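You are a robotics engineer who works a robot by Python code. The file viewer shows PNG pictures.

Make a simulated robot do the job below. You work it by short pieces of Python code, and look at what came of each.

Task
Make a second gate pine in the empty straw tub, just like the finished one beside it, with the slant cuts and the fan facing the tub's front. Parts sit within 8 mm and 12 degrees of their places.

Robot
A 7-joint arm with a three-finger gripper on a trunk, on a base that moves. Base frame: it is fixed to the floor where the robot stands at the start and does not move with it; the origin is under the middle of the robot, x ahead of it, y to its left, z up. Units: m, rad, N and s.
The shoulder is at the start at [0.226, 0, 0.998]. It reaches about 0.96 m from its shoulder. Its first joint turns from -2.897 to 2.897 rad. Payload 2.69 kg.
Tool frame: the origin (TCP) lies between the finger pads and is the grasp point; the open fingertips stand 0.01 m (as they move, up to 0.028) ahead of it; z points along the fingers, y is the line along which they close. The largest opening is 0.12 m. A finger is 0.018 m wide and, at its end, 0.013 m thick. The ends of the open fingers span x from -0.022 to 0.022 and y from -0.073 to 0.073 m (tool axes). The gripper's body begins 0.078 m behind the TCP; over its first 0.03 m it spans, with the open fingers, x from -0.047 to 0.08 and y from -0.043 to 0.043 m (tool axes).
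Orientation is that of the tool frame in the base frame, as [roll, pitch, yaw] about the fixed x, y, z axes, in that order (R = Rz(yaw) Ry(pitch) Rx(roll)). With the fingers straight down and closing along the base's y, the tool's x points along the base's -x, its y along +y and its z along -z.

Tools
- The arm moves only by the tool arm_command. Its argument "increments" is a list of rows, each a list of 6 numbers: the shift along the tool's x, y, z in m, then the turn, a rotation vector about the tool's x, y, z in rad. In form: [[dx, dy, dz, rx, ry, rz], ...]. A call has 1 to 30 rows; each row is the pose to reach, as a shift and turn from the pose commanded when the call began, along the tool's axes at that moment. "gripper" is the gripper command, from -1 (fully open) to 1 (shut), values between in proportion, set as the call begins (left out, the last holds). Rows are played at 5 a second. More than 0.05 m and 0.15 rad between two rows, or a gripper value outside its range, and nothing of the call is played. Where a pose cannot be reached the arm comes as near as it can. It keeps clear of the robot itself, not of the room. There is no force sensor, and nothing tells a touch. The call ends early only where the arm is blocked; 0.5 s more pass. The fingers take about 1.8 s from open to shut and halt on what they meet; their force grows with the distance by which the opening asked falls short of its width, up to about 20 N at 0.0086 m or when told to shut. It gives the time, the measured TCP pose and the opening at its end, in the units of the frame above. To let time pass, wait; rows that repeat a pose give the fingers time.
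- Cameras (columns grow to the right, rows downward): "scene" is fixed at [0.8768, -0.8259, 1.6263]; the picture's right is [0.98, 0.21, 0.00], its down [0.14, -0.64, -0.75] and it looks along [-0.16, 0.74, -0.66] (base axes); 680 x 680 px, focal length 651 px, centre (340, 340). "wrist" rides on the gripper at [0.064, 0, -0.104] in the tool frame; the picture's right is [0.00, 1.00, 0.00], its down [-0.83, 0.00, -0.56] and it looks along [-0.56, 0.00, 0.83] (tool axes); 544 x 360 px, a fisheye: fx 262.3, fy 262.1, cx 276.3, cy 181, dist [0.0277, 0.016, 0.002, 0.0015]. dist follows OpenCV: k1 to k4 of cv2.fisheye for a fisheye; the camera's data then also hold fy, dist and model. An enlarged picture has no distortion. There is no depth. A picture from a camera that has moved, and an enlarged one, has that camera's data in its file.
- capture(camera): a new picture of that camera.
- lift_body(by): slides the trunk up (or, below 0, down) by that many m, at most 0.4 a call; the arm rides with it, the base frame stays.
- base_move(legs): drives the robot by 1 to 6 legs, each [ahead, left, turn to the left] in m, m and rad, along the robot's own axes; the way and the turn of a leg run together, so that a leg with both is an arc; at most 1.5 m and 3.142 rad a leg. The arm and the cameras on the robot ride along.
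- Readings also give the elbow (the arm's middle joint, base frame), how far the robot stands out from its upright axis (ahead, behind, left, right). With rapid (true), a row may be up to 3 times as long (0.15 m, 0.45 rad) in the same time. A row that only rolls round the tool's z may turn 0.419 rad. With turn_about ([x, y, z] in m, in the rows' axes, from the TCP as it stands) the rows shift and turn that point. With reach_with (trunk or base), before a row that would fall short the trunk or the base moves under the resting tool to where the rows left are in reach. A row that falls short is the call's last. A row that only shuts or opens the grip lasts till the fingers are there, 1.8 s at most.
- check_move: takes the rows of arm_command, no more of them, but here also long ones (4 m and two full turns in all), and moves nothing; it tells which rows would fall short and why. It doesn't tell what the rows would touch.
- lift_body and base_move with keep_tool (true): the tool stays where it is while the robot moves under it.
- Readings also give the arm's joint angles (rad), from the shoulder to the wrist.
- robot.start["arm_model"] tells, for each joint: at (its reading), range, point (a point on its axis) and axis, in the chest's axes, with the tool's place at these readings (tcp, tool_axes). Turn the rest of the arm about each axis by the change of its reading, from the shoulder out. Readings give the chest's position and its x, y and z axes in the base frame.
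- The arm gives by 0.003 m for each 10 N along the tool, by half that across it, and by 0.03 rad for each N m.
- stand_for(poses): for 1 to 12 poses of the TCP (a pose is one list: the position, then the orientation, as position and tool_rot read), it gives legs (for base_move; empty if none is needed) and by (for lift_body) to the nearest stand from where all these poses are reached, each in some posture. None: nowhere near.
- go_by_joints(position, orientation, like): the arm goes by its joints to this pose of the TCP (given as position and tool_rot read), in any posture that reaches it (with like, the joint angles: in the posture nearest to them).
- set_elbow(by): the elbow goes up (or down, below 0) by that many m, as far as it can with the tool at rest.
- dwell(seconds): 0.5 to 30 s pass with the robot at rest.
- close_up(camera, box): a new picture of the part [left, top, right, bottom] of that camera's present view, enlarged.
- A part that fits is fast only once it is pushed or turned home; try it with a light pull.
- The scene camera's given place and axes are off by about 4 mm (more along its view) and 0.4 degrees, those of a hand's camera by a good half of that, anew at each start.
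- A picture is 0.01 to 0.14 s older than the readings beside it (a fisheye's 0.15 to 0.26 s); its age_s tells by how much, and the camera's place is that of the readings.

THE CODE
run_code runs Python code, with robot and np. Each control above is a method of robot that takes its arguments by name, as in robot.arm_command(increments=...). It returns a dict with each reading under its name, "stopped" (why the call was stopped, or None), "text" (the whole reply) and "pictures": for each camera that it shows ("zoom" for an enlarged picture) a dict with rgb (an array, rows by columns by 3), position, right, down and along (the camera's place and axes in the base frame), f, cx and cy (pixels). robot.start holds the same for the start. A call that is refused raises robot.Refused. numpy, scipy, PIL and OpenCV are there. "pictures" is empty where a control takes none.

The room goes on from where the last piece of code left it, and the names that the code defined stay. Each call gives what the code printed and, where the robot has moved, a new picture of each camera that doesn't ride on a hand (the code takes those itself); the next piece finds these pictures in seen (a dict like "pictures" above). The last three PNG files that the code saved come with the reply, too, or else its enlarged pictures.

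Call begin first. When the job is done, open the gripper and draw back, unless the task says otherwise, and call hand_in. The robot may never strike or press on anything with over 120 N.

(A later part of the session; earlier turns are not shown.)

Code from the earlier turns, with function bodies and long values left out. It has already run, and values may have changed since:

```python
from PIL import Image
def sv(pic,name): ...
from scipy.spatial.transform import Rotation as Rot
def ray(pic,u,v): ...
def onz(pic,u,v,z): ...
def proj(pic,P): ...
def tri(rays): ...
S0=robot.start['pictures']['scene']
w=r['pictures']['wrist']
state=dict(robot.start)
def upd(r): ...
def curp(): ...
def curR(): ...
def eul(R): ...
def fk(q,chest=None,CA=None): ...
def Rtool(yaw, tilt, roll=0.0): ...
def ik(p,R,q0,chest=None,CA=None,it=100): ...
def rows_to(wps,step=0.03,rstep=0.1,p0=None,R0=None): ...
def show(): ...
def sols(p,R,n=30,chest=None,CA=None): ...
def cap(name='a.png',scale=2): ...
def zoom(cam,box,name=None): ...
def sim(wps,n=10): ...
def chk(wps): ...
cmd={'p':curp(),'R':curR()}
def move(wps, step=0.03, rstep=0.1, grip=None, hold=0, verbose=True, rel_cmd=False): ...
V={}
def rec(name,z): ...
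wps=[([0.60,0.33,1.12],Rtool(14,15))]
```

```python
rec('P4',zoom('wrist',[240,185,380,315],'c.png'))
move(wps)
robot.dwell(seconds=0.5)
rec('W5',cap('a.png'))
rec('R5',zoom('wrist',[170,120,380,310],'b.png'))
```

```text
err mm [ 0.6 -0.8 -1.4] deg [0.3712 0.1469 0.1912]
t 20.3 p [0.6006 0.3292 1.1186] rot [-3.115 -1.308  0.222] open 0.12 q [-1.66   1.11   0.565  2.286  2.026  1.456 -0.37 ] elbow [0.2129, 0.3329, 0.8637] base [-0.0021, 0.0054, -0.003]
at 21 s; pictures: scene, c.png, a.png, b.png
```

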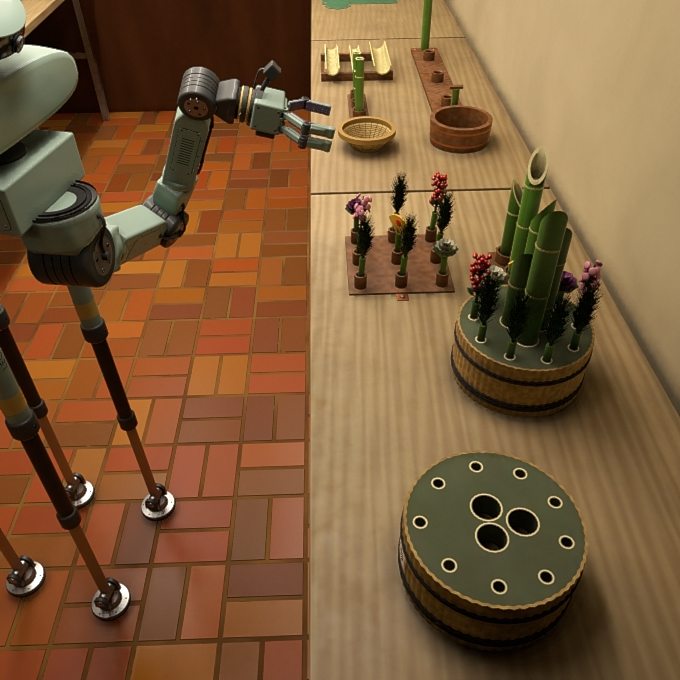

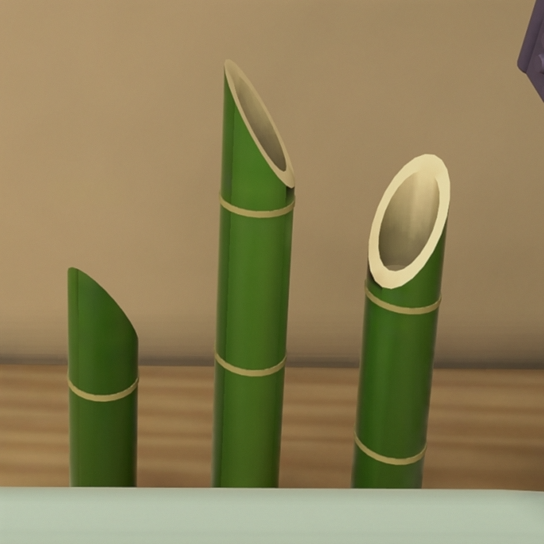

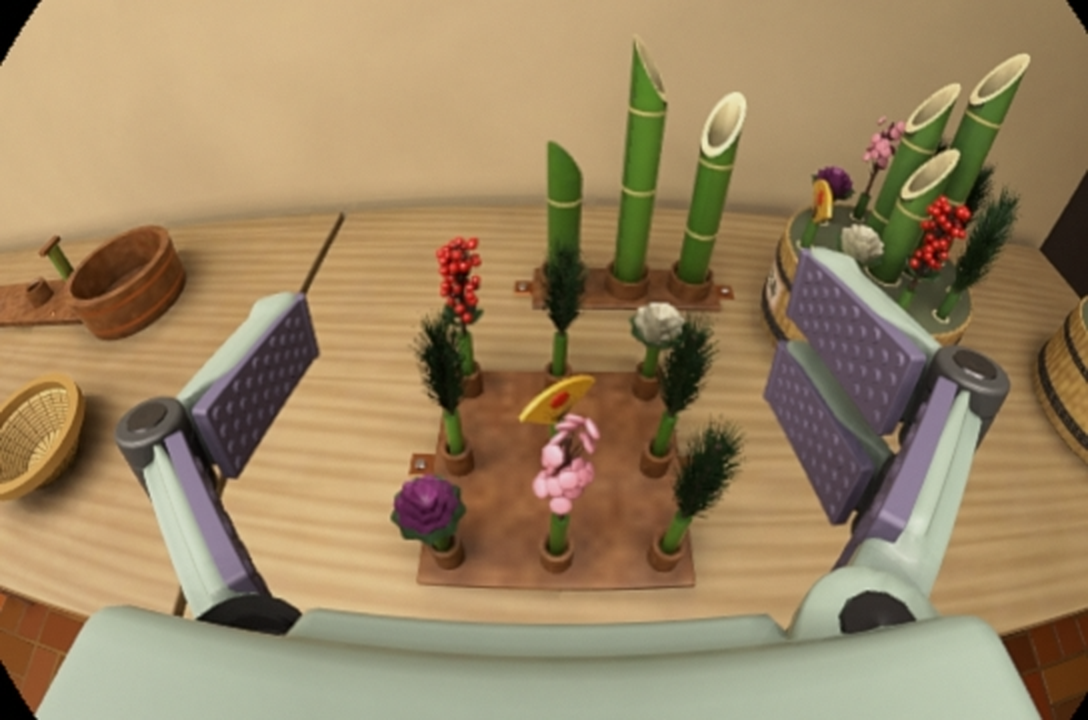

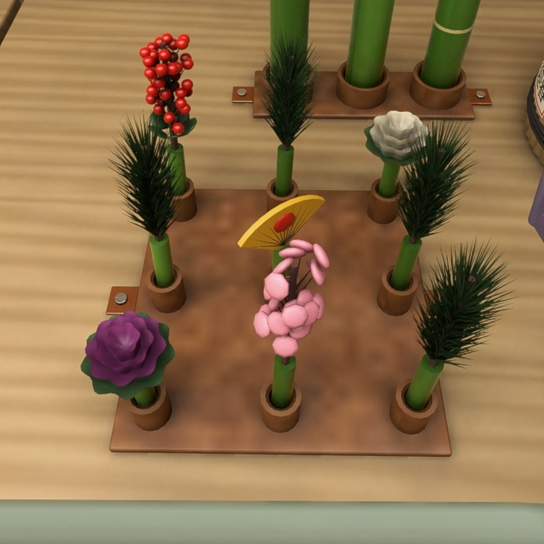

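```python
rec('R5a',zoom('wrist',[195,205,295,305],'a.png'))
rec('R5b',zoom('wrist',[270,205,370,305],'b.png'))
rec('P5',zoom('wrist',[240,10,390,165],'c.png'))
```

```text
at 21 s; pictures: a.png, b.png, c.png
```

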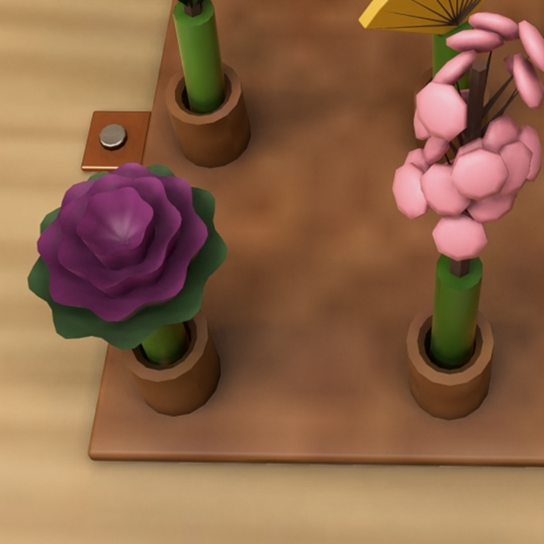

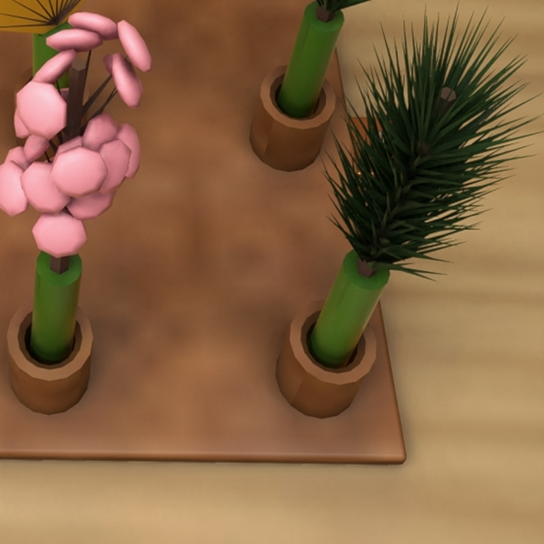

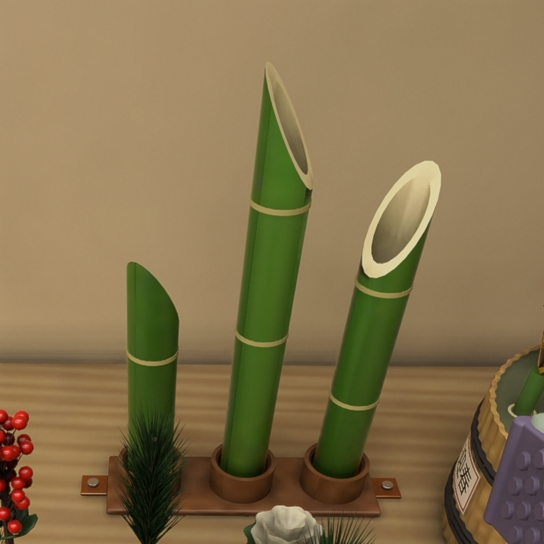

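```python
rec('SR',zoom('scene',[330,160,480,310],'a.png'))
rec('SE',zoom('scene',[380,430,610,660]))
rec('SF',zoom('scene',[430,130,630,420]))
TH=np.radians(14.2)
def uv(P): 
    P=np.asarray(P); c,s=np.cos(TH),np.sin(TH); return np.array([c*P[0]+s*P[1],-s*P[0]+c*P[1],P[2]])
def xy(U):
    c,s=np.cos(TH),np.sin(TH); return np.array([c*U[0]-s*U[1],s*U[0]+c*U[1],U[2]])
obs={
'screwL':[('P5',94,483),('P3',170,482),('R5',242,93)],
'screwR':[('P5',387,485),('P3',469,300),('R5',480,95)],
'stip':[('P5',132,262),('P3',125,283),('P4',71,268)],
'ttip':[('P5',268,62),('P3',209,37),('P4',228,60),('SF',370,39)],
'mtip':[('P5',433,161),('P3',405,51),('P4',433,155),('F2',113,245)],
'tlow':[('P5',311,190),('P3',307,131),('P4',293,187),('SF',350,129)],
'mlow':[('P5',371,277),('P3',395,169),('P4',385,288),('F2',97,315)],
'Fttip':[('F3',392,36),('F2',360,159)],
'Fmtip':[('F3',298,115),('F2',314,214)],
'Fstip':[('F3',322,210),('F2',298,304)],
'Fslow':[('F3',270,297),('F2',259,365)],
'cup00':[('R5b',326,346),('SR',138,518)],
'cup10':[('R5b',297,96),('SR',324,513)],
'top00':[('R5b',366,266),('SR',148,443)],
'top10':[('R5b',323,13),('SR',339,437)],
'pinetop00':[('R5b',448,94),('SR',166,275)],
'hfront':[('E1',308,341),('SE',119,272)],
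'hback':[('E1',262,147),('SE',422,272)],
'hL':[('E1',231,209),('SE',314,228)],
'hR':[('E1',319,198),('SE',331,317)],
'Ffanhole':[('F3',161,396),('F3b',214,356)],
'Fberryhole':[('F3',311,429),('F2',258,494),('SF',208,438)],
'Fpine1':[('F3',356,396),('F2',327,500),('SF',225,492)],
'Fberrystem':[('F3',320,400),('F2',253,468)],
}
for k,o in obs.items():
    P,e=tri([ray(V[n],u,v) for n,u,v in o]); print(k,P,uv(P),np.round(np.array(e)*1000,1))
```

```text
screwL [0.9707 0.4614 0.7998] [1.0543 0.2092 0.7998] [1.5 2.3 0.9]
screwR [1.0293 0.2213 0.7987] [ 1.0522 -0.038   0.7987] [0.9 1.3 0.6]
stip [0.969  0.429  0.9911] [1.0446 0.1782 0.9911] [3.6 2.6 1.4]
ttip [0.9989 0.3592 1.0982] [1.0565 0.1032 1.0982] [3.7 1.3 3.8 8.1]
mtip [1.0252 0.258  1.0466] [ 1.0571 -0.0014  1.0466] [2.3 1.3 1.6 1.4]
tlow [0.9936 0.3254 1.0379] [1.043  0.0717 1.0379] [3.6 2.6 3.3 8.3]
mlow [0.9982 0.2782 0.9859] [1.036  0.0249 0.9859] [1.9 1.8 1.5 0.6]
Fttip [0.9996 0.0132 1.1601] [ 0.9723 -0.2324  1.1601] [0.3 0.3]
Fmtip [1.0202 0.0563 1.1103] [ 1.0028 -0.1957  1.1103] [0.2 0.2]
Fstip [0.9784 0.054  1.0599] [ 0.9618 -0.1876  1.0599] [0.6 0.6]
Fslow [0.9698 0.0898 1.0008] [ 0.9622 -0.1509  1.0008] [0.6 0.6]
cup00 [0.6805 0.2627 0.8379] [0.7242 0.0878 0.8379] [3.9 3.9]
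cup10 [0.764  0.2812 0.8398] [0.8096 0.0852 0.8398] [3.8 3.8]
top00 [0.6857 0.2596 0.8821] [0.7285 0.0835 0.8821] [2.9 2.9]
top10 [0.7685 0.2799 0.8827] [0.8137 0.0829 0.8827] [3.6 3.6]
pinetop00 [0.6903 0.2587 0.9678] [0.7327 0.0815 0.9678] [4.7 4.7]
hfront [ 0.8753 -0.3459  0.9044] [ 0.7637 -0.5501  0.9044] [3. 3.]
hback [ 1.003  -0.3191  0.9049] [ 0.8941 -0.5554  0.9049] [3.2 3.2]
hL [ 0.9566 -0.3063  0.9049] [ 0.8522 -0.5316  0.9049] [3. 3.]
hR [ 0.9654 -0.3494  0.9045] [ 0.8502 -0.5756  0.9045] [3.4 3.4]
Ffanhole [0.6747 0.3667 1.2829] [0.744  0.19   1.2829] [0. 0.]
Fberryhole [0.9129 0.0743 0.912 ] [ 0.9032 -0.1519  0.912 ] [3.1 3.2 6.2]
Fpine1 [0.9279 0.0171 0.911 ] [ 0.9037 -0.211   0.911 ] [3.5 3.2 6.5]
Fberrystem [0.9116 0.0732 0.942 ] [ 0.9018 -0.1526  0.942 ] [0.5 0.5]
at 21 s; pictures: a.png
```

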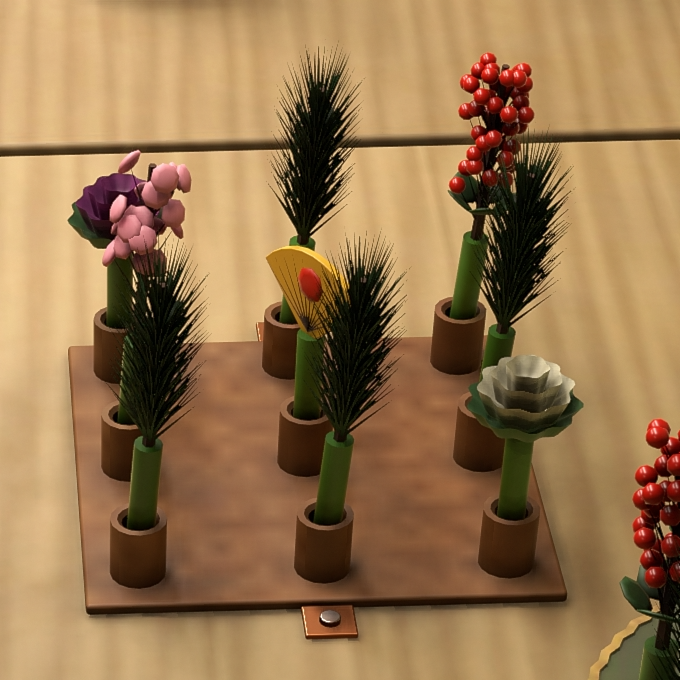

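```python
for z in (0.0,0.4,0.8): print('thing at right',z,uv(onz(w,78,28,z)),uv(onz(w,0,85,z)))
print('table corner',uv(onz(V['W1'],390,274,0.797)),uv(onz(V['W1'],300,100,0.797)),uv(onz(w,135,247,0.797)))
print('wall',uv(onz(V['W5'],272,102,0.797)),uv(onz(V['W2'],350,162,0.797)))
print('basket',uv(onz(S0,367,133,0.85)),'wood tub',uv(onz(S0,461,120,0.87)))
print('edge',uv(onz(V['W5'],60,335,0.797)),uv(onz(V['W5'],0,293,0.797)),uv(onz(V['W5'],540,305,0.797)))
sv(w,'a.png')
```

```text
thing at right 0.0 [-0.0915 -1.202   0.    ] [-0.0992 -1.9653  0.    ]
thing at right 0.4 [ 0.0225 -0.8945  0.4   ] [ 0.0175 -1.3978  0.4   ]
thing at right 0.8 [ 0.1365 -0.5871  0.8   ] [ 0.1341 -0.8303  0.8   ]
table corner [ 0.6126 -0.7443  0.797 ] [ 1.2036 -0.7567  0.797 ] [ 0.5887 -0.7333  0.797 ]
wall [1.246  0.1862 0.797 ] [ 1.2343 -0.4352  0.797 ]
basket [0.7853 0.7611 0.85  ] wood tub [1.0576 0.795  0.87  ]
edge [0.5854 0.5466 0.797 ] [0.6256 0.755  0.797 ] [ 0.6114 -0.3493  0.797 ]
at 21 s; pictures: a.png
```

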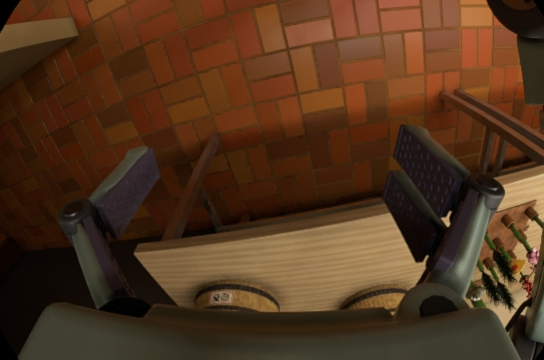

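```python
print(uv(onz(V['W3'],531,300,0.0)))
wps=[([0.66,0.1,1.2],Rtool(0,15)),([0.6,-0.2,1.15],Rtool(-40,15)),([0.45,-0.35,1.15],Rtool(-90,15))]
sim(wps);chk(wps)
move(wps)
robot.dwell(seconds=0.5)
rec('W6',cap('a.png'))
```

```text
[-0.0687 -1.2337  0.    ]
[-1.2939  1.5155  0.5617  2.3303  1.9827  1.5528 -0.8247] 0.0 [0.3435 0.3422 1.0075]
[-0.8393  1.5793  0.7139  2.4917  1.9569  1.3283 -0.9922] 0.0 [0.4842 0.2522 1.0272]
[-0.465   1.4731  0.747   2.3827  1.5549  0.9923 -0.4869] 0.0 [0.56   0.1403 0.9882]
every row is in reach
err mm [-1.1  1.9  2.1] deg [-0.0029  0.3054 -0.12  ]
t 27.0 p [ 0.4489 -0.3481  1.1521] rot [ 3.121 -1.309 -1.553] open 0.12 q [-0.469  1.478  0.745  2.382  1.548  0.988 -0.49 ] elbow [0.5599, 0.1438, 0.9895] base [-0.0021, 0.0054, -0.003]
at 27 s; pictures: scene, a.png
```

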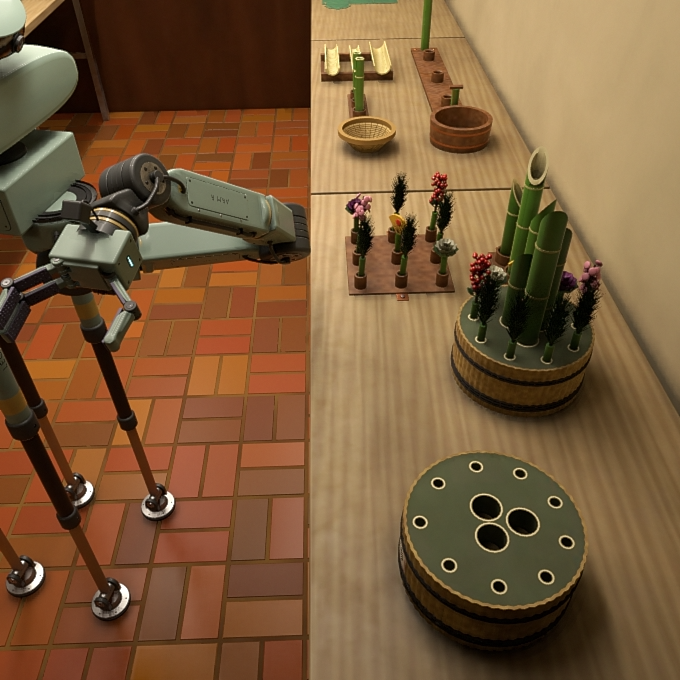

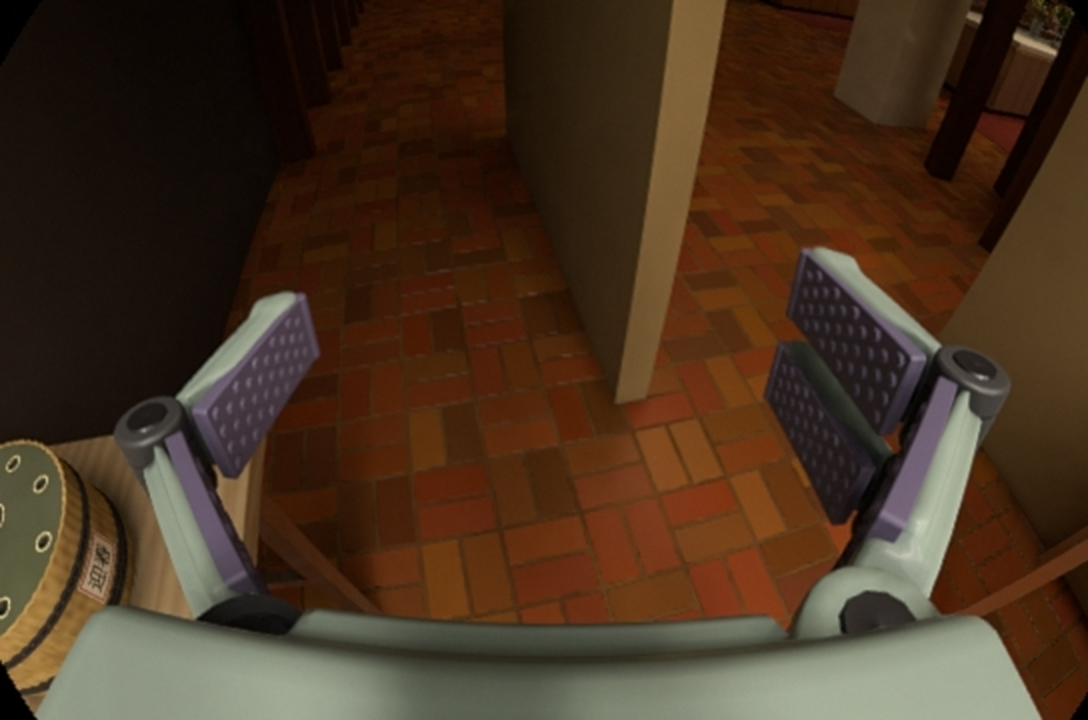

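```python
print('leg behind',uv(onz(V['W6'],483,307,0.0)),'wall',uv(onz(V['W6'],544,275,0.0)))
def base_pose():
    c=np.array(state['chest position']);A=np.array(state['chest axes']);h=np.arctan2(A[0][1],A[0][0])
    return c[:2]-0.1267*np.array([np.cos(h),np.sin(h)]),h
def base_to(u,v,hd=0.,**kw):
    b,h=base_pose(); t=xy([u,v,0])[:2]; d=t-b
    legs=[[float(np.cos(h)*d[0]+np.sin(h)*d[1]),float(-np.sin(h)*d[0]+np.cos(h)*d[1]),0.]]
    dh=TH+np.radians(hd)-h
    if abs(dh)>0.03: legs.append([0.,0.,float(dh)])
    r=upd(robot.base_move(legs=legs,**kw)); cmd['p'],cmd['R']=curp(),curR()
    b,h=base_pose(); print('base uv',uv([b[0],b[1],0]),np.degrees(h-TH),'stopped',r['stopped']); return r
move([([0.58,-0.25,1.15],Rtool(-45,15))])
r=base_to(-0.02,-0.2); print(r['text'])
r=upd(robot.lift_body(by=0.03)); print(r['text'])
```

```text
leg behind [-0.7774 -0.2687  0.    ] wall [-1.4221 -0.2032  0.    ]
err mm [ 0.5 -0.6  2.5] deg [-0.4619 -0.349  -0.0006]
t 29.6 p [ 0.5805 -0.2506  1.1525] rot [ 3.136 -1.319 -0.78 ] open 0.12 q [-0.731  1.625  0.763  2.489  2.009  1.302 -1.056] elbow [0.5069, 0.223, 1.0478] base [-0.0021, 0.0054, -0.003]
base uv [-0.0166 -0.1987  0.    ] 0.17114828488348935 stopped None
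time: 32.7
position: [0.6554, -0.2968, 1.1514]
tool_rot: [3.139, -1.32, -0.533]
opening: 0.12
joint angles: [-0.73, 1.625, 0.766, 2.489, 2.012, 1.3, -1.056]
elbow: [0.4704, 0.1424, 1.0462]
trunk travel left (down, up): [-0.579, 0.034]
robot x, y, heading: [0.0304, -0.1974, 0.247]
stands out: [0.64, 0.306, 0.306, 0.313]
chest position: [0.1554, -0.1652, 1.0022]
chest axes: [[0.9687, 0.2482, 0.0], [-0.2482, 0.9687, 0.0], [0.0, 0.0, 1.0]]
time: 33.7
position: [0.6567, -0.2968, 1.1811]
tool_rot: [3.139, -1.318, -0.531]
opening: 0.12
joint angles: [-0.73, 1.623, 0.768, 2.491, 2.014, 1.302, -1.056]
elbow: [0.4707, 0.1425, 1.0778]
trunk travel left (down, up): [-0.609, 0.004]
robot x, y, heading: [0.0304, -0.1974, 0.247]
stands out: [0.64, 0.306, 0.306, 0.313]
chest position: [0.1554, -0.1668, 1.0324]
chest axes: [[0.9686, 0.2485, -0.0001], [-0.2485, 0.9686, 0.0], [0.0001, 0.0, 1.0]]
at 34 s; pictures: scene
```

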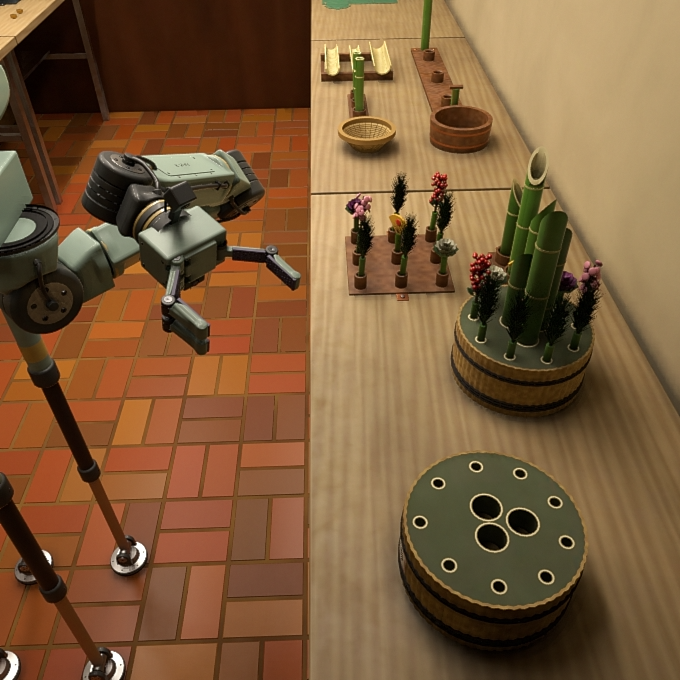

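```python
THd=np.degrees(TH)
def T(u,v,z,hd,tilt,roll=0.): return (xy([u,v,z]),Rtool(hd+THd,tilt,roll))
def settle(s=0.5): return upd(robot.dwell(seconds=s))
def zbox(pic,P,margin=10):
    px=proj(pic,P); lo=px.min(0)-margin; hi=px.max(0)+margin
    H,Wd=pic['rgb'].shape[:2]
    return [max(0,lo[0]),max(0,lo[1]),min(Wd,hi[0]),min(H,hi[1])]
TC=xy([0.866,-0.554,0.905])
circ=np.array([TC+0.115*np.array([np.cos(a),np.sin(a),0]) for a in np.linspace(0,2*np.pi,24)])
views=[T(0.74,-0.47,1.05,-35,15),T(0.80,-0.55,1.03,0,25),T(0.78,-0.56,1.0,-10,10),T(0.84,-0.50,1.06,-55,35),T(0.82,-0.55,1.10,-20,50)]
sim(views);chk(views)
```

```text
[-0.6663  1.4004  1.2478  2.2321  2.5606  1.1082 -1.0008] 0.0 [0.4957 0.121  0.9824]
[-0.0861  1.5521  1.3071  1.7177  2.7102  1.7319 -1.3536] 0.0 [ 0.6034 -0.0549  1.0349]
[-0.2034  1.7177  1.6517  1.9277  2.8623  1.5124 -1.6889] 0.0001 [ 0.5881 -0.017   1.0823]
[-0.5457  1.8904  1.4732  1.5543  1.3476  0.7124 -0.117 ] 0.0 [0.5155 0.0772 1.1488]
[-0.175   2.1642  1.6304  1.3405  1.5109  1.1847 -0.9044] 0.0001 [ 0.5397 -0.0502  1.232 ]
every row is in reach
at 34 s; pictures: scene
```

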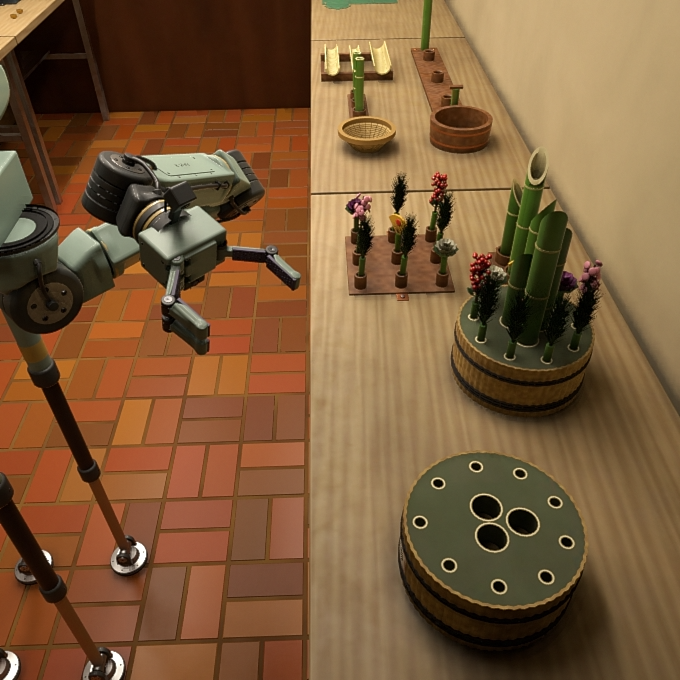

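```python
ims=[]
for i,vw in enumerate(views):
    move([vw]); settle()
    ww=rec('CW%d'%i,cap(None)); ims.append(ww['rgb'])
    rec('C%d'%i,zoom('wrist',zbox(ww,circ,2)))
Image.fromarray(np.vstack([np.hstack(ims[:2]),np.hstack(ims[2:4]),np.hstack([ims[4],ims[4]*0])]).astype(np.uint8)).save('a.png')
sv(V['C2'],'b.png')
```

```text
err mm [-0.984   0.3118  0.    ] deg [-0.1143 -0.3245 -0.0801]
t 35.7 p [ 0.8317 -0.2738  1.05  ] rot [-3.141 -1.315 -0.365] open 0.12 q [-0.66   1.414  1.229  2.224  2.541  1.108 -0.995] elbow [0.4977, 0.1199, 0.9785] base [0.0304, -0.1974, 0.247]
err mm [ 0.9247 -1.551  -0.8   ] deg [0.2359 0.322  0.0896]
t 38.1 p [ 0.9114 -0.3385  1.0292] rot [-3.129 -1.13   0.238] open 0.12 q [-0.106  1.702  1.412  1.702  2.557  1.667 -1.457] elbow [0.5972, -0.0533, 1.0741] base [0.0304, -0.1974, 0.247]
err mm [-0.1395  0.8496 -0.3   ] deg [-0.0984 -0.337  -0.5564]
t 39.9 p [ 0.8934 -0.3507  0.9997] rot [ 3.129 -1.402  0.076] open 0.12 q [-0.199  1.819  1.703  1.929  2.796  1.475 -1.768] elbow [0.5844, -0.022, 1.1072] base [0.0304, -0.1974, 0.247]
err mm [-0.9878 -0.1355 -0.9   ] deg [0.1059 0.3567 0.2487]
t 42.6 p [ 0.936  -0.2788  1.0591] rot [ 3.137 -0.954 -0.704] open 0.12 q [-0.529  1.841  1.4    1.536  1.405  0.792 -0.127] elbow [0.5185, 0.077, 1.1261] base [0.0304, -0.1974, 0.247]
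err mm [-0.0642 -0.9571 -0.3   ] deg [-0.1674 -0.0908  0.0526]
t 44.9 p [ 0.9298 -0.333   1.0997] rot [ 3.138 -0.7   -0.098] open 0.12 q [-0.141  1.948  1.339  1.312  1.791  1.424 -0.869] elbow [0.5722, -0.0454, 1.1583] base [0.0304, -0.1974, 0.247]
at 45 s; pictures: scene, a.png, b.png
```

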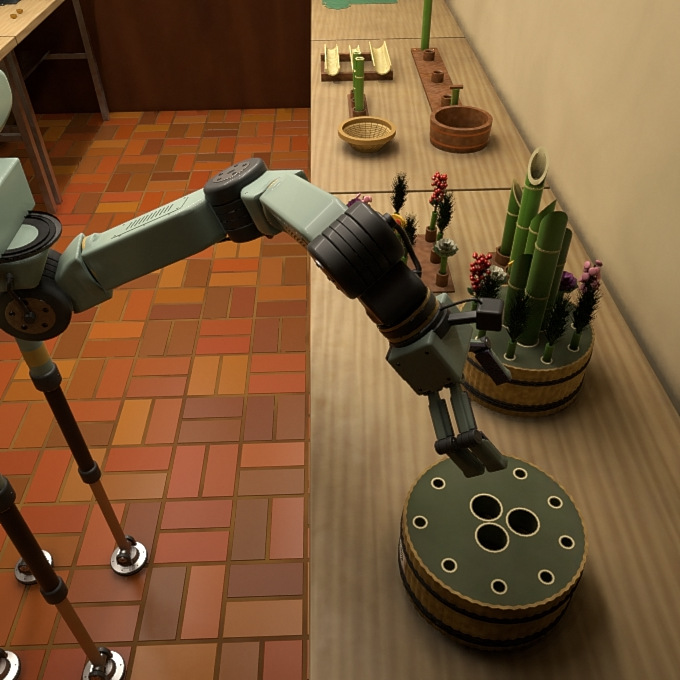

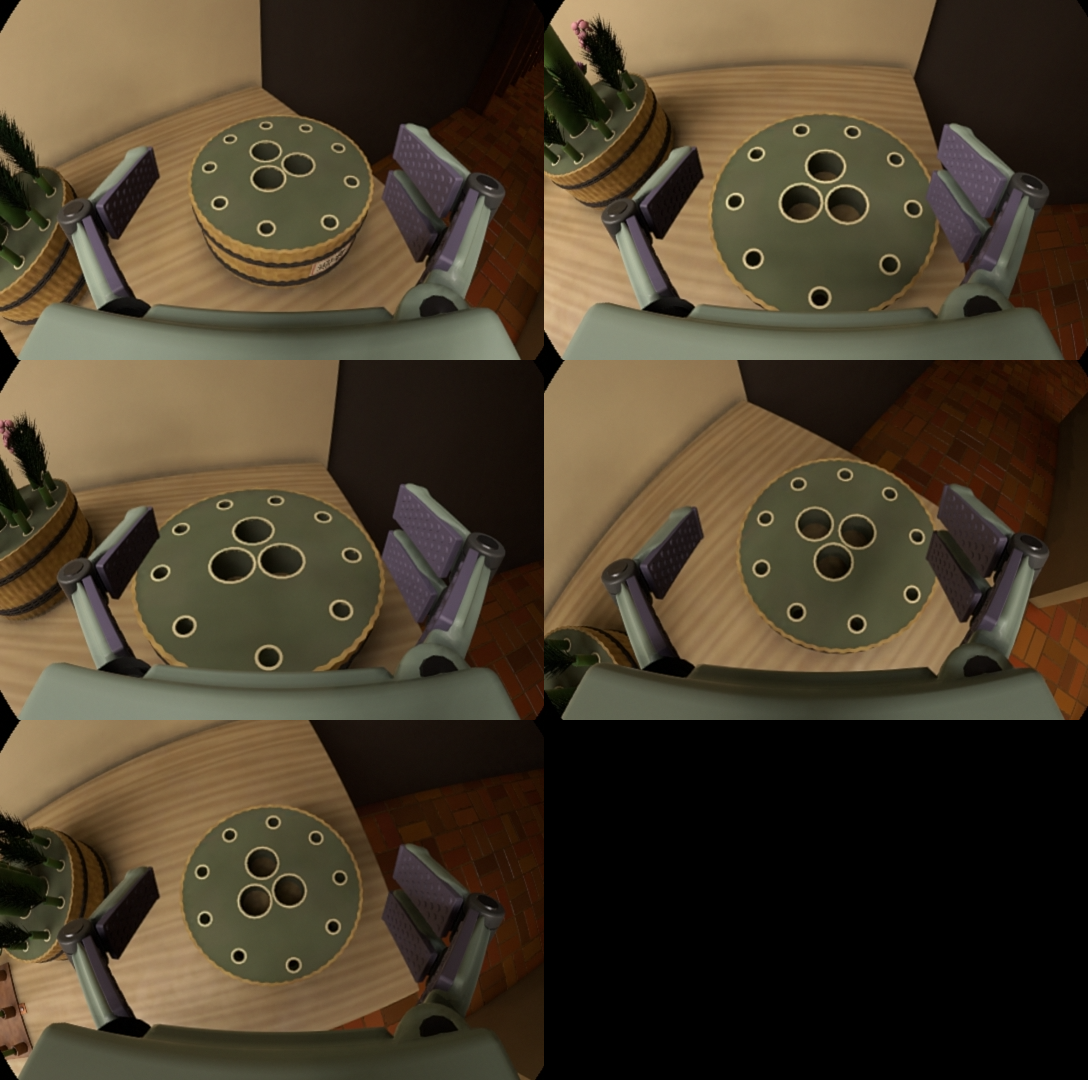

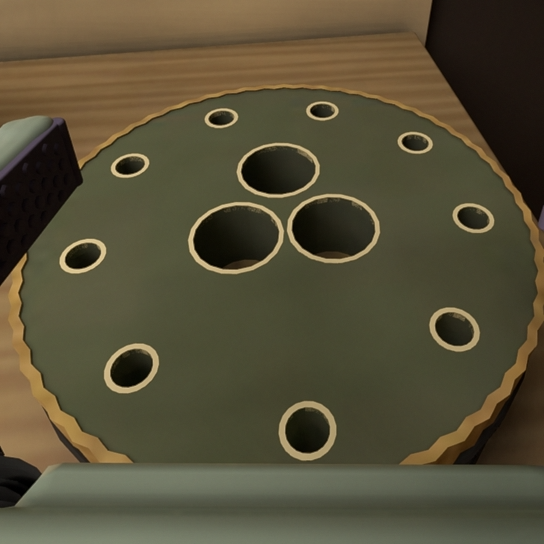

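```python
from scipy.ndimage import map_coordinates, gaussian_filter
from scipy.optimize import least_squares
def samp(pic,P,img=None):
    px=proj(pic,P.reshape(-1,3))
    if img is None: img=pic['rgb'].astype(float)
    if img.ndim==2: return map_coordinates(img,[px[:,1]-0.0,px[:,0]-0.0],order=1,mode='constant').reshape(P.shape[:-1])
    return np.stack([map_coordinates(img[...,c],[px[:,1],px[:,0]],order=1,mode='constant') for c in range(3)],-1).reshape(P.shape[:-1]+(3,))
def ringfit(pic,C,r,search=0.008):
    img=pic['rgb'].astype(float); g=img[...,0]+img[...,2]
    an=np.linspace(0,2*np.pi,48,endpoint=False); D=np.stack([np.cos(an),np.sin(an),0*an],1)
    o=np.arange(-search,search+1e-9,0.0005); G=np.stack(np.meshgrid(o,o,[0.]),-1).reshape(-1,3)
    sc=samp(pic,C+G[:,None,:]+r*D[None],g).mean(1); c=C+G[np.argmax(sc)]
    for it in range(3):
        rr=np.linspace(r-0.0028,r+0.0028,29)
        pr=samp(pic,c+rr[None,:,None]*D[:,None,:],g)
        th=(pr.max(1,keepdims=True)+np.maximum(pr[:,:3].min(1,keepdims=True),pr[:,-3:].min(1,keepdims=True)))/2
        wgt=np.clip(pr-th,0,None); rm=(wgt*rr).sum(1)/np.maximum(wgt.sum(1),1e-9)
        ok=wgt.sum(1)>1
        A=np.c_[D[:,:2],np.ones(48)]
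        s=least_squares(lambda x:(A@x-rm)[ok]*1000,[0,0,r],loss='soft_l1',f_scale=0.2).x
        c=c+np.r_[s[:2],0]
    return c,s[2],np.std((A@s-rm)[ok])
hp={'fan':(308,341),'cabL':(164,310),'sideL':(97,231),'pL2':(115,149),'pL1':(196,96),'pR1':(301,83),'pR2':(396,114),'sideR':(447,183),'cabR':(422,270),'tall':(262,147),'med':(231,209),'short':(319,198)}
H={k:onz(V['E1'],*p,0.905) for k,p in hp.items()}
RR_={k:(0.0228 if k in('tall','med','short') else 0.0092) for k in H}
OB=[]
for n in ['E1','SE','C0','C1','C2','C3','C4']:
    out=[]
    for k in H:
        c,rr,sd=ringfit(V[n],H[k],RR_[k],search=0.010)
        out.append(np.r_[(c-H[k])[:2]*1000,rr*1000,sd*1000])
        if sd<0.0005: OB.append((n,k,proj(V[n],c)[0]))
    print(n); print(np.round(np.array(out).T,1))
```

```text
E1
[[ 0.5  0.4 -0.1 -0.2 -0.  -0.3  0.4  0.3 -0.1  0.7  0.3  0.1]
 [ 0.3  0.2  0.2 -0.1 -0.   0.4  0.2  0.4 -0.  -2.9 -2.1  2.3]
 [ 8.4  8.4  8.4  8.4  8.4  8.4  8.4  8.4  8.4 22.2 21.5 21.6]
 [ 0.   0.   0.   0.   0.   0.   0.   0.   0.   1.5  1.5  1.4]]
SE
[[ 4.6  3.8  3.   3.1  3.9  4.2  5.4  5.3  4.6  4.   8.2  3.4]
 [ 4.5  4.9  5.9  6.5  7.   7.3  6.4  5.6  4.5  7.2  3.6  7.6]
 [ 8.4  8.4  8.4  8.4  8.4  8.4  8.4  8.4  8.4 21.  23.1 22.1]
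 [ 0.1  0.   0.1  0.1  0.1  0.1  0.1  0.1  0.1  2.   1.6  1.4]]
C0
[[-2.  -1.8 -1.5 -0.7 -0.  -0.4 -0.2 -1.1 -2.2  0.2 -0.8  0.5]
 [-2.5 -2.  -1.6 -2.  -2.4 -2.7 -3.3 -3.2 -3.4 -2.9 -3.3 -0.5]
 [ 8.5  8.5  8.5  8.5  8.5  8.5  8.5  8.5  8.5 20.5 20.8 21.8]
 [ 0.   0.   0.   0.   0.   0.   0.   0.   0.   0.2  1.4  1.7]]
C1
[[-5.1 -5.1 -5.  -4.2 -3.2 -3.3 -2.7 -3.6 -5.  -2.7 -3.8 -3.2]
 [-1.4 -0.5  0.1 -0.2 -0.6 -1.1 -2.  -2.3 -2.5 -0.8 -1.4 -0.7]
 [ 8.5  8.5  8.5  8.5  8.5  8.5  8.5  8.5  8.5 20.4 20.7 20.8]
 [ 0.   0.   0.   0.   0.   0.   0.   0.   0.   0.3  1.   1.4]]
C2
[[-3.5 -3.1 -2.1 -0.3  1.   0.9  0.8 -0.9 -2.9  0.8 -0.8 -0. ]
 [ 1.3  3.1  4.3  3.9  2.8  1.5 -0.1 -0.6 -0.6  1.8  2.   1.4]
 [ 8.6  8.7  8.7  8.6  8.6  8.6  8.6  8.6  8.6 20.6 20.7 20.7]
 [ 0.   0.   0.   0.   0.   0.   0.   0.   0.   0.2  0.8  0.9]]
C3
[[-4.2 -4.2 -4.4 -4.  -3.3 -3.5 -2.9 -3.5 -4.4 -2.3 -4.2 -3.6]
 [-2.2 -2.  -1.7 -2.1 -2.4 -2.4 -2.9 -2.9 -3.  -2.3 -4.7 -0.8]
 [ 8.5  8.5  8.5  8.5  8.5  8.5  8.5  8.5  8.5 20.5 21.9 21.4]
 [ 0.   0.   0.   0.   0.   0.   0.   0.   0.   0.2  1.3  1.2]]
C4
[[-4.  -4.  -4.1 -3.8 -3.2 -3.4 -2.8 -3.3 -4.2 -7.  -3.5 -3.9]
 [-0.7 -0.4 -0.2 -0.7 -0.9 -1.  -1.5 -1.5 -1.6 -1.1 -2.1  0.9]
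 [ 8.5  8.5  8.5  8.5  8.5  8.5  8.5  8.5  8.5 23.3 21.  21.8]
 [ 0.   0.   0.   0.   0.   0.   0.   0.   0.   1.7  1.4  1.3]]
at 45 s; pictures: none, as the robot has not moved
```

```python
RR_={k:(0.0204 if k in('tall','med','short') else 0.0085) for k in H}
OB=[]
for n in ['E1','SE','C0','C1','C2','C3','C4']:
    for k in H:
        c,rr,sd=ringfit(V[n],H[k],RR_[k],search=0.010)
        if sd<0.0004: OB.append((n,k,proj(V[n],c)[0]))
        else: print(n,k,rr,sd)
# screws, by hand
for k in ('screwL','screwR'):
    for n,u,v in obs[k]: OB.append((n,k,np.array([u,v],float)))
OB+= [('SR','rscrewR',np.array([330,616.5])),('R5a','rscrewL',np.array([112.5,134.5])),('R5','rscrewL',np.array([121,298.]))]
for k in ('cup00','cup10','top00','top10','pinetop00','Fberryhole','Fpine1'):
    for n,u,v in obs[k]: OB.append((n,k,np.array([u,v],float)))
OB=[o for o in OB if not o[1].startswith('rscrew')]
def camM(p): return np.stack([p['right'],p['down'],p['along']],1)
def isscene(p): return np.linalg.norm(np.array(p['position'])-S0['position'])<1e-3
CAL={'w':np.zeros(6),'s':np.zeros(6)}
def cal(p,cw=None,cs=None,extra=None):
    if p.get('caled'): return p
    M=camM(p); d=(CAL['s'] if cs is None else cs) if isscene(p) else (CAL['w'] if cw is None else cw)
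    if extra is not None: d=d+extra
    q=dict(p); q['position']=np.array(p['position'])+M@d[:3]; M2=M@Rot.from_rotvec(d[3:]).as_matrix()
    q['right'],q['down'],q['along']=M2.T; q['caled']=True
    return q
def bundle(OB,verbose=True):
    names=sorted({o[1] for o in OB}); 
    key=lambda n: tuple(np.round(V[n]['position'],4))
    poses=sorted({key(o[0]) for o in OB if not isscene(V[o[0]])})
    P0=np.array([tri([ray(V[n],*px) for n,k2,px in OB if k2==k])[0] for k in names])
    def res(x):
        cw,cs=x[:6],x[6:12]; ex=x[12:12+6*len(poses)].reshape(-1,6); P=x[12+6*len(poses):].reshape(-1,3)
        out=[];cc={}
        for n,k,px in OB:
            if n not in cc: cc[n]=cal(V[n],cw,cs,None if isscene(V[n]) else ex[poses.index(key(n))])
            out.append((proj(cc[n],P[names.index(k)])[0]-px)/(0.3 if k in H else 1.2))
        out.append(cw/np.r_[[0.0025]*3,[0.004]*3]); out.append(cs/np.r_[0.004,0.004,0.008,[0.007]*3])
        out.append((ex/np.r_[[0.0007]*3,[0.002]*3]).ravel())
        out.append(np.array([P[names.index(k)][2]-P[names.index('fan')][2] for k in H])/0.0001)
        return np.concatenate(out)
    x0=np.r_[np.zeros(12+6*len(poses)),P0.ravel()]
    s=least_squares(res,x0,x_scale=0.001,loss='soft_l1',f_scale=2)
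    x=s.x; cov=np.linalg.inv(s.jac.T@s.jac); sd=np.sqrt(np.diag(cov))
    print('cost',s.cost,len(s.fun)); print('wrist',x[:6]*1000,sd[:6]*1000); print('scene',x[6:12]*1000,sd[6:12]*1000)
    if verbose: print(np.round(x[12:12+6*len(poses)].reshape(-1,6)*1000,1))
    return x[:6],x[6:12],dict(zip(names,x[12+6*len(poses):].reshape(-1,3))),s
cw,cs,PP,s=bundle(OB)
for k in PP: print(k,PP[k],uv(PP[k]))
```

```text
cost 22.845104308513122 290
wrist [ 1.1123 -0.0532  4.4872 -0.5955  0.5279 -4.3864] [0.9719 0.9683 1.4598 1.2065 1.4736 1.4875]
scene [-2.2695  1.9745 14.3027 -2.2226 -1.8429 10.6203] [1.6272 1.8625 3.0326 1.5731 1.6394 1.5221]
[[-0.1  0.  -0.  -1.6 -0.2 -0.2]
 [ 0.2 -0.  -0.8  0.5 -0.2  0.6]
 [ 0.  -0.   0.2  0.2  0.3  0. ]
 [ 0.1  0.1 -0.  -0.3  0.2 -0.1]
 [-0.1 -0.3  0.3  0.9  0.1 -1.5]
 [ 0.9  0.3  0.9  0.1  0.3 -0.7]
 [-0.8 -0.5  0.1  0.6 -0.5  1.6]
 [ 0.1 -0.  -0.8  0.2  0.6 -0.1]
 [-0.1  0.6  0.3 -0.8 -0.5 -0.5]]
Fberryhole [0.9121 0.0708 0.909 ] [ 0.9016 -0.1551  0.909 ]
Fpine1 [0.9269 0.014  0.9085] [ 0.902  -0.2138  0.9085]
cabL [ 0.8854 -0.2864  0.91  ] [ 0.7881 -0.4949  0.91  ]
cabR [ 0.9092 -0.4007  0.91  ] [ 0.7832 -0.6115  0.91  ]
cup00 [0.6804 0.2601 0.8328] [0.7234 0.0853 0.8328]
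cup10 [0.7635 0.2787 0.8345] [0.8085 0.0829 0.8345]
fan [ 0.869  -0.3495  0.91  ] [ 0.7567 -0.552   0.91  ]
med [ 0.9484 -0.3111  0.91  ] [ 0.8431 -0.5342  0.91  ]
pL1 [ 1.0339 -0.2859  0.91  ] [ 0.9321 -0.5308  0.91  ]
pL2 [ 0.9903 -0.2491  0.91  ] [ 0.899  -0.4844  0.91  ]
pR1 [ 1.0455 -0.3418  0.91  ] [ 0.9297 -0.5878  0.91  ]
pR2 [ 1.0203 -0.3929  0.91  ] [ 0.8927 -0.6312  0.91  ]
pinetop00 [0.6901 0.2562 0.962 ] [0.7318 0.0791 0.962 ]
screwL [0.97   0.4594 0.7982] [1.0531 0.2075 0.7982]
screwR [1.0277 0.2211 0.7992] [ 1.0505 -0.0377  0.7992]
short [ 0.9571 -0.3529  0.91  ] [ 0.8413 -0.577   0.91  ]
sideL [ 0.9325 -0.2493  0.91  ] [ 0.8429 -0.4704  0.91  ]
sideR [ 0.9672 -0.4159  0.91  ] [ 0.8356 -0.6405  0.91  ]
tall [ 0.9937 -0.3235  0.91  ] [ 0.884  -0.5573  0.91  ]
top00 [0.6863 0.2573 0.8768] [0.7284 0.0811 0.8768]
top10 [0.7683 0.2777 0.8773] [0.8129 0.0807 0.8773]
at 45 s; pictures: none, as the robot has not moved
```

```python
CAL['w'],CAL['s']=cw,cs
for k in H: H[k]=PP[k]
move([T(0.75,-0.5,1.15,-10,0)])
def grip(g,n=2):
    r=upd(robot.arm_command(increments=[[0,0,0,0,0,0]]*n,gripper=float(g))); return r
def gcmd(wd): return 1-2*wd/0.12
def scene(): return robot.capture(camera='scene')['pictures']['scene']
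ims=[];ims2=[]
for wd in (0.06,0.03,0.012,0.0):
    grip(gcmd(wd)); settle(); print(wd,state['opening'],curp())
    ww=rec('G%d'%int(wd*1000),cap(None)); ims.append(ww['rgb'])
    pts=np.array([curp()+curR()@np.array([a,b,c]) for a in(-.05,.08) for b in(-.05,.05) for c in(-0.13,0.035)])
    z=rec('GS%d'%int(wd*1000),zoom('scene',zbox(S0,pts,0))); ims2.append(z['rgb'])
def grid(ims,name,nc=2):
    ims=[np.asarray(i) for i in ims]
    while len(ims)%nc: ims.append(ims[0]*0)
    Image.fromarray(np.vstack([np.hstack(ims[i:i+nc]) for i in range(0,len(ims),nc)]).astype(np.uint8)).save(name)
grid(ims,'a.png');grid(ims2,'b.png')
rec('G0z',zoom('wrist',[216,110,336,230],'c.png'))
```

```text
err mm [ 0.1623 -1.1579  1.3   ] deg [-0.1806  0.1213 -0.0514]
t 47.6 p [ 0.8499 -0.3019  1.1513] rot [ 2.235 -1.567  0.979] open 0.12 q [-0.41   1.943  1.414  2.082  2.744  1.51  -1.625] elbow [0.5377, 0.0344, 1.1556] base [0.0304, -0.1974, 0.247]
0.06 0.0599 [ 0.8497 -0.3019  1.1509]
0.03 0.0299 [ 0.8497 -0.3019  1.1509]
0.012 0.0121 [ 0.8497 -0.3019  1.1509]
0.0 0.0 [ 0.8497 -0.3019  1.1509]
at 54 s; pictures: scene, a.png, b.png, c.png
```

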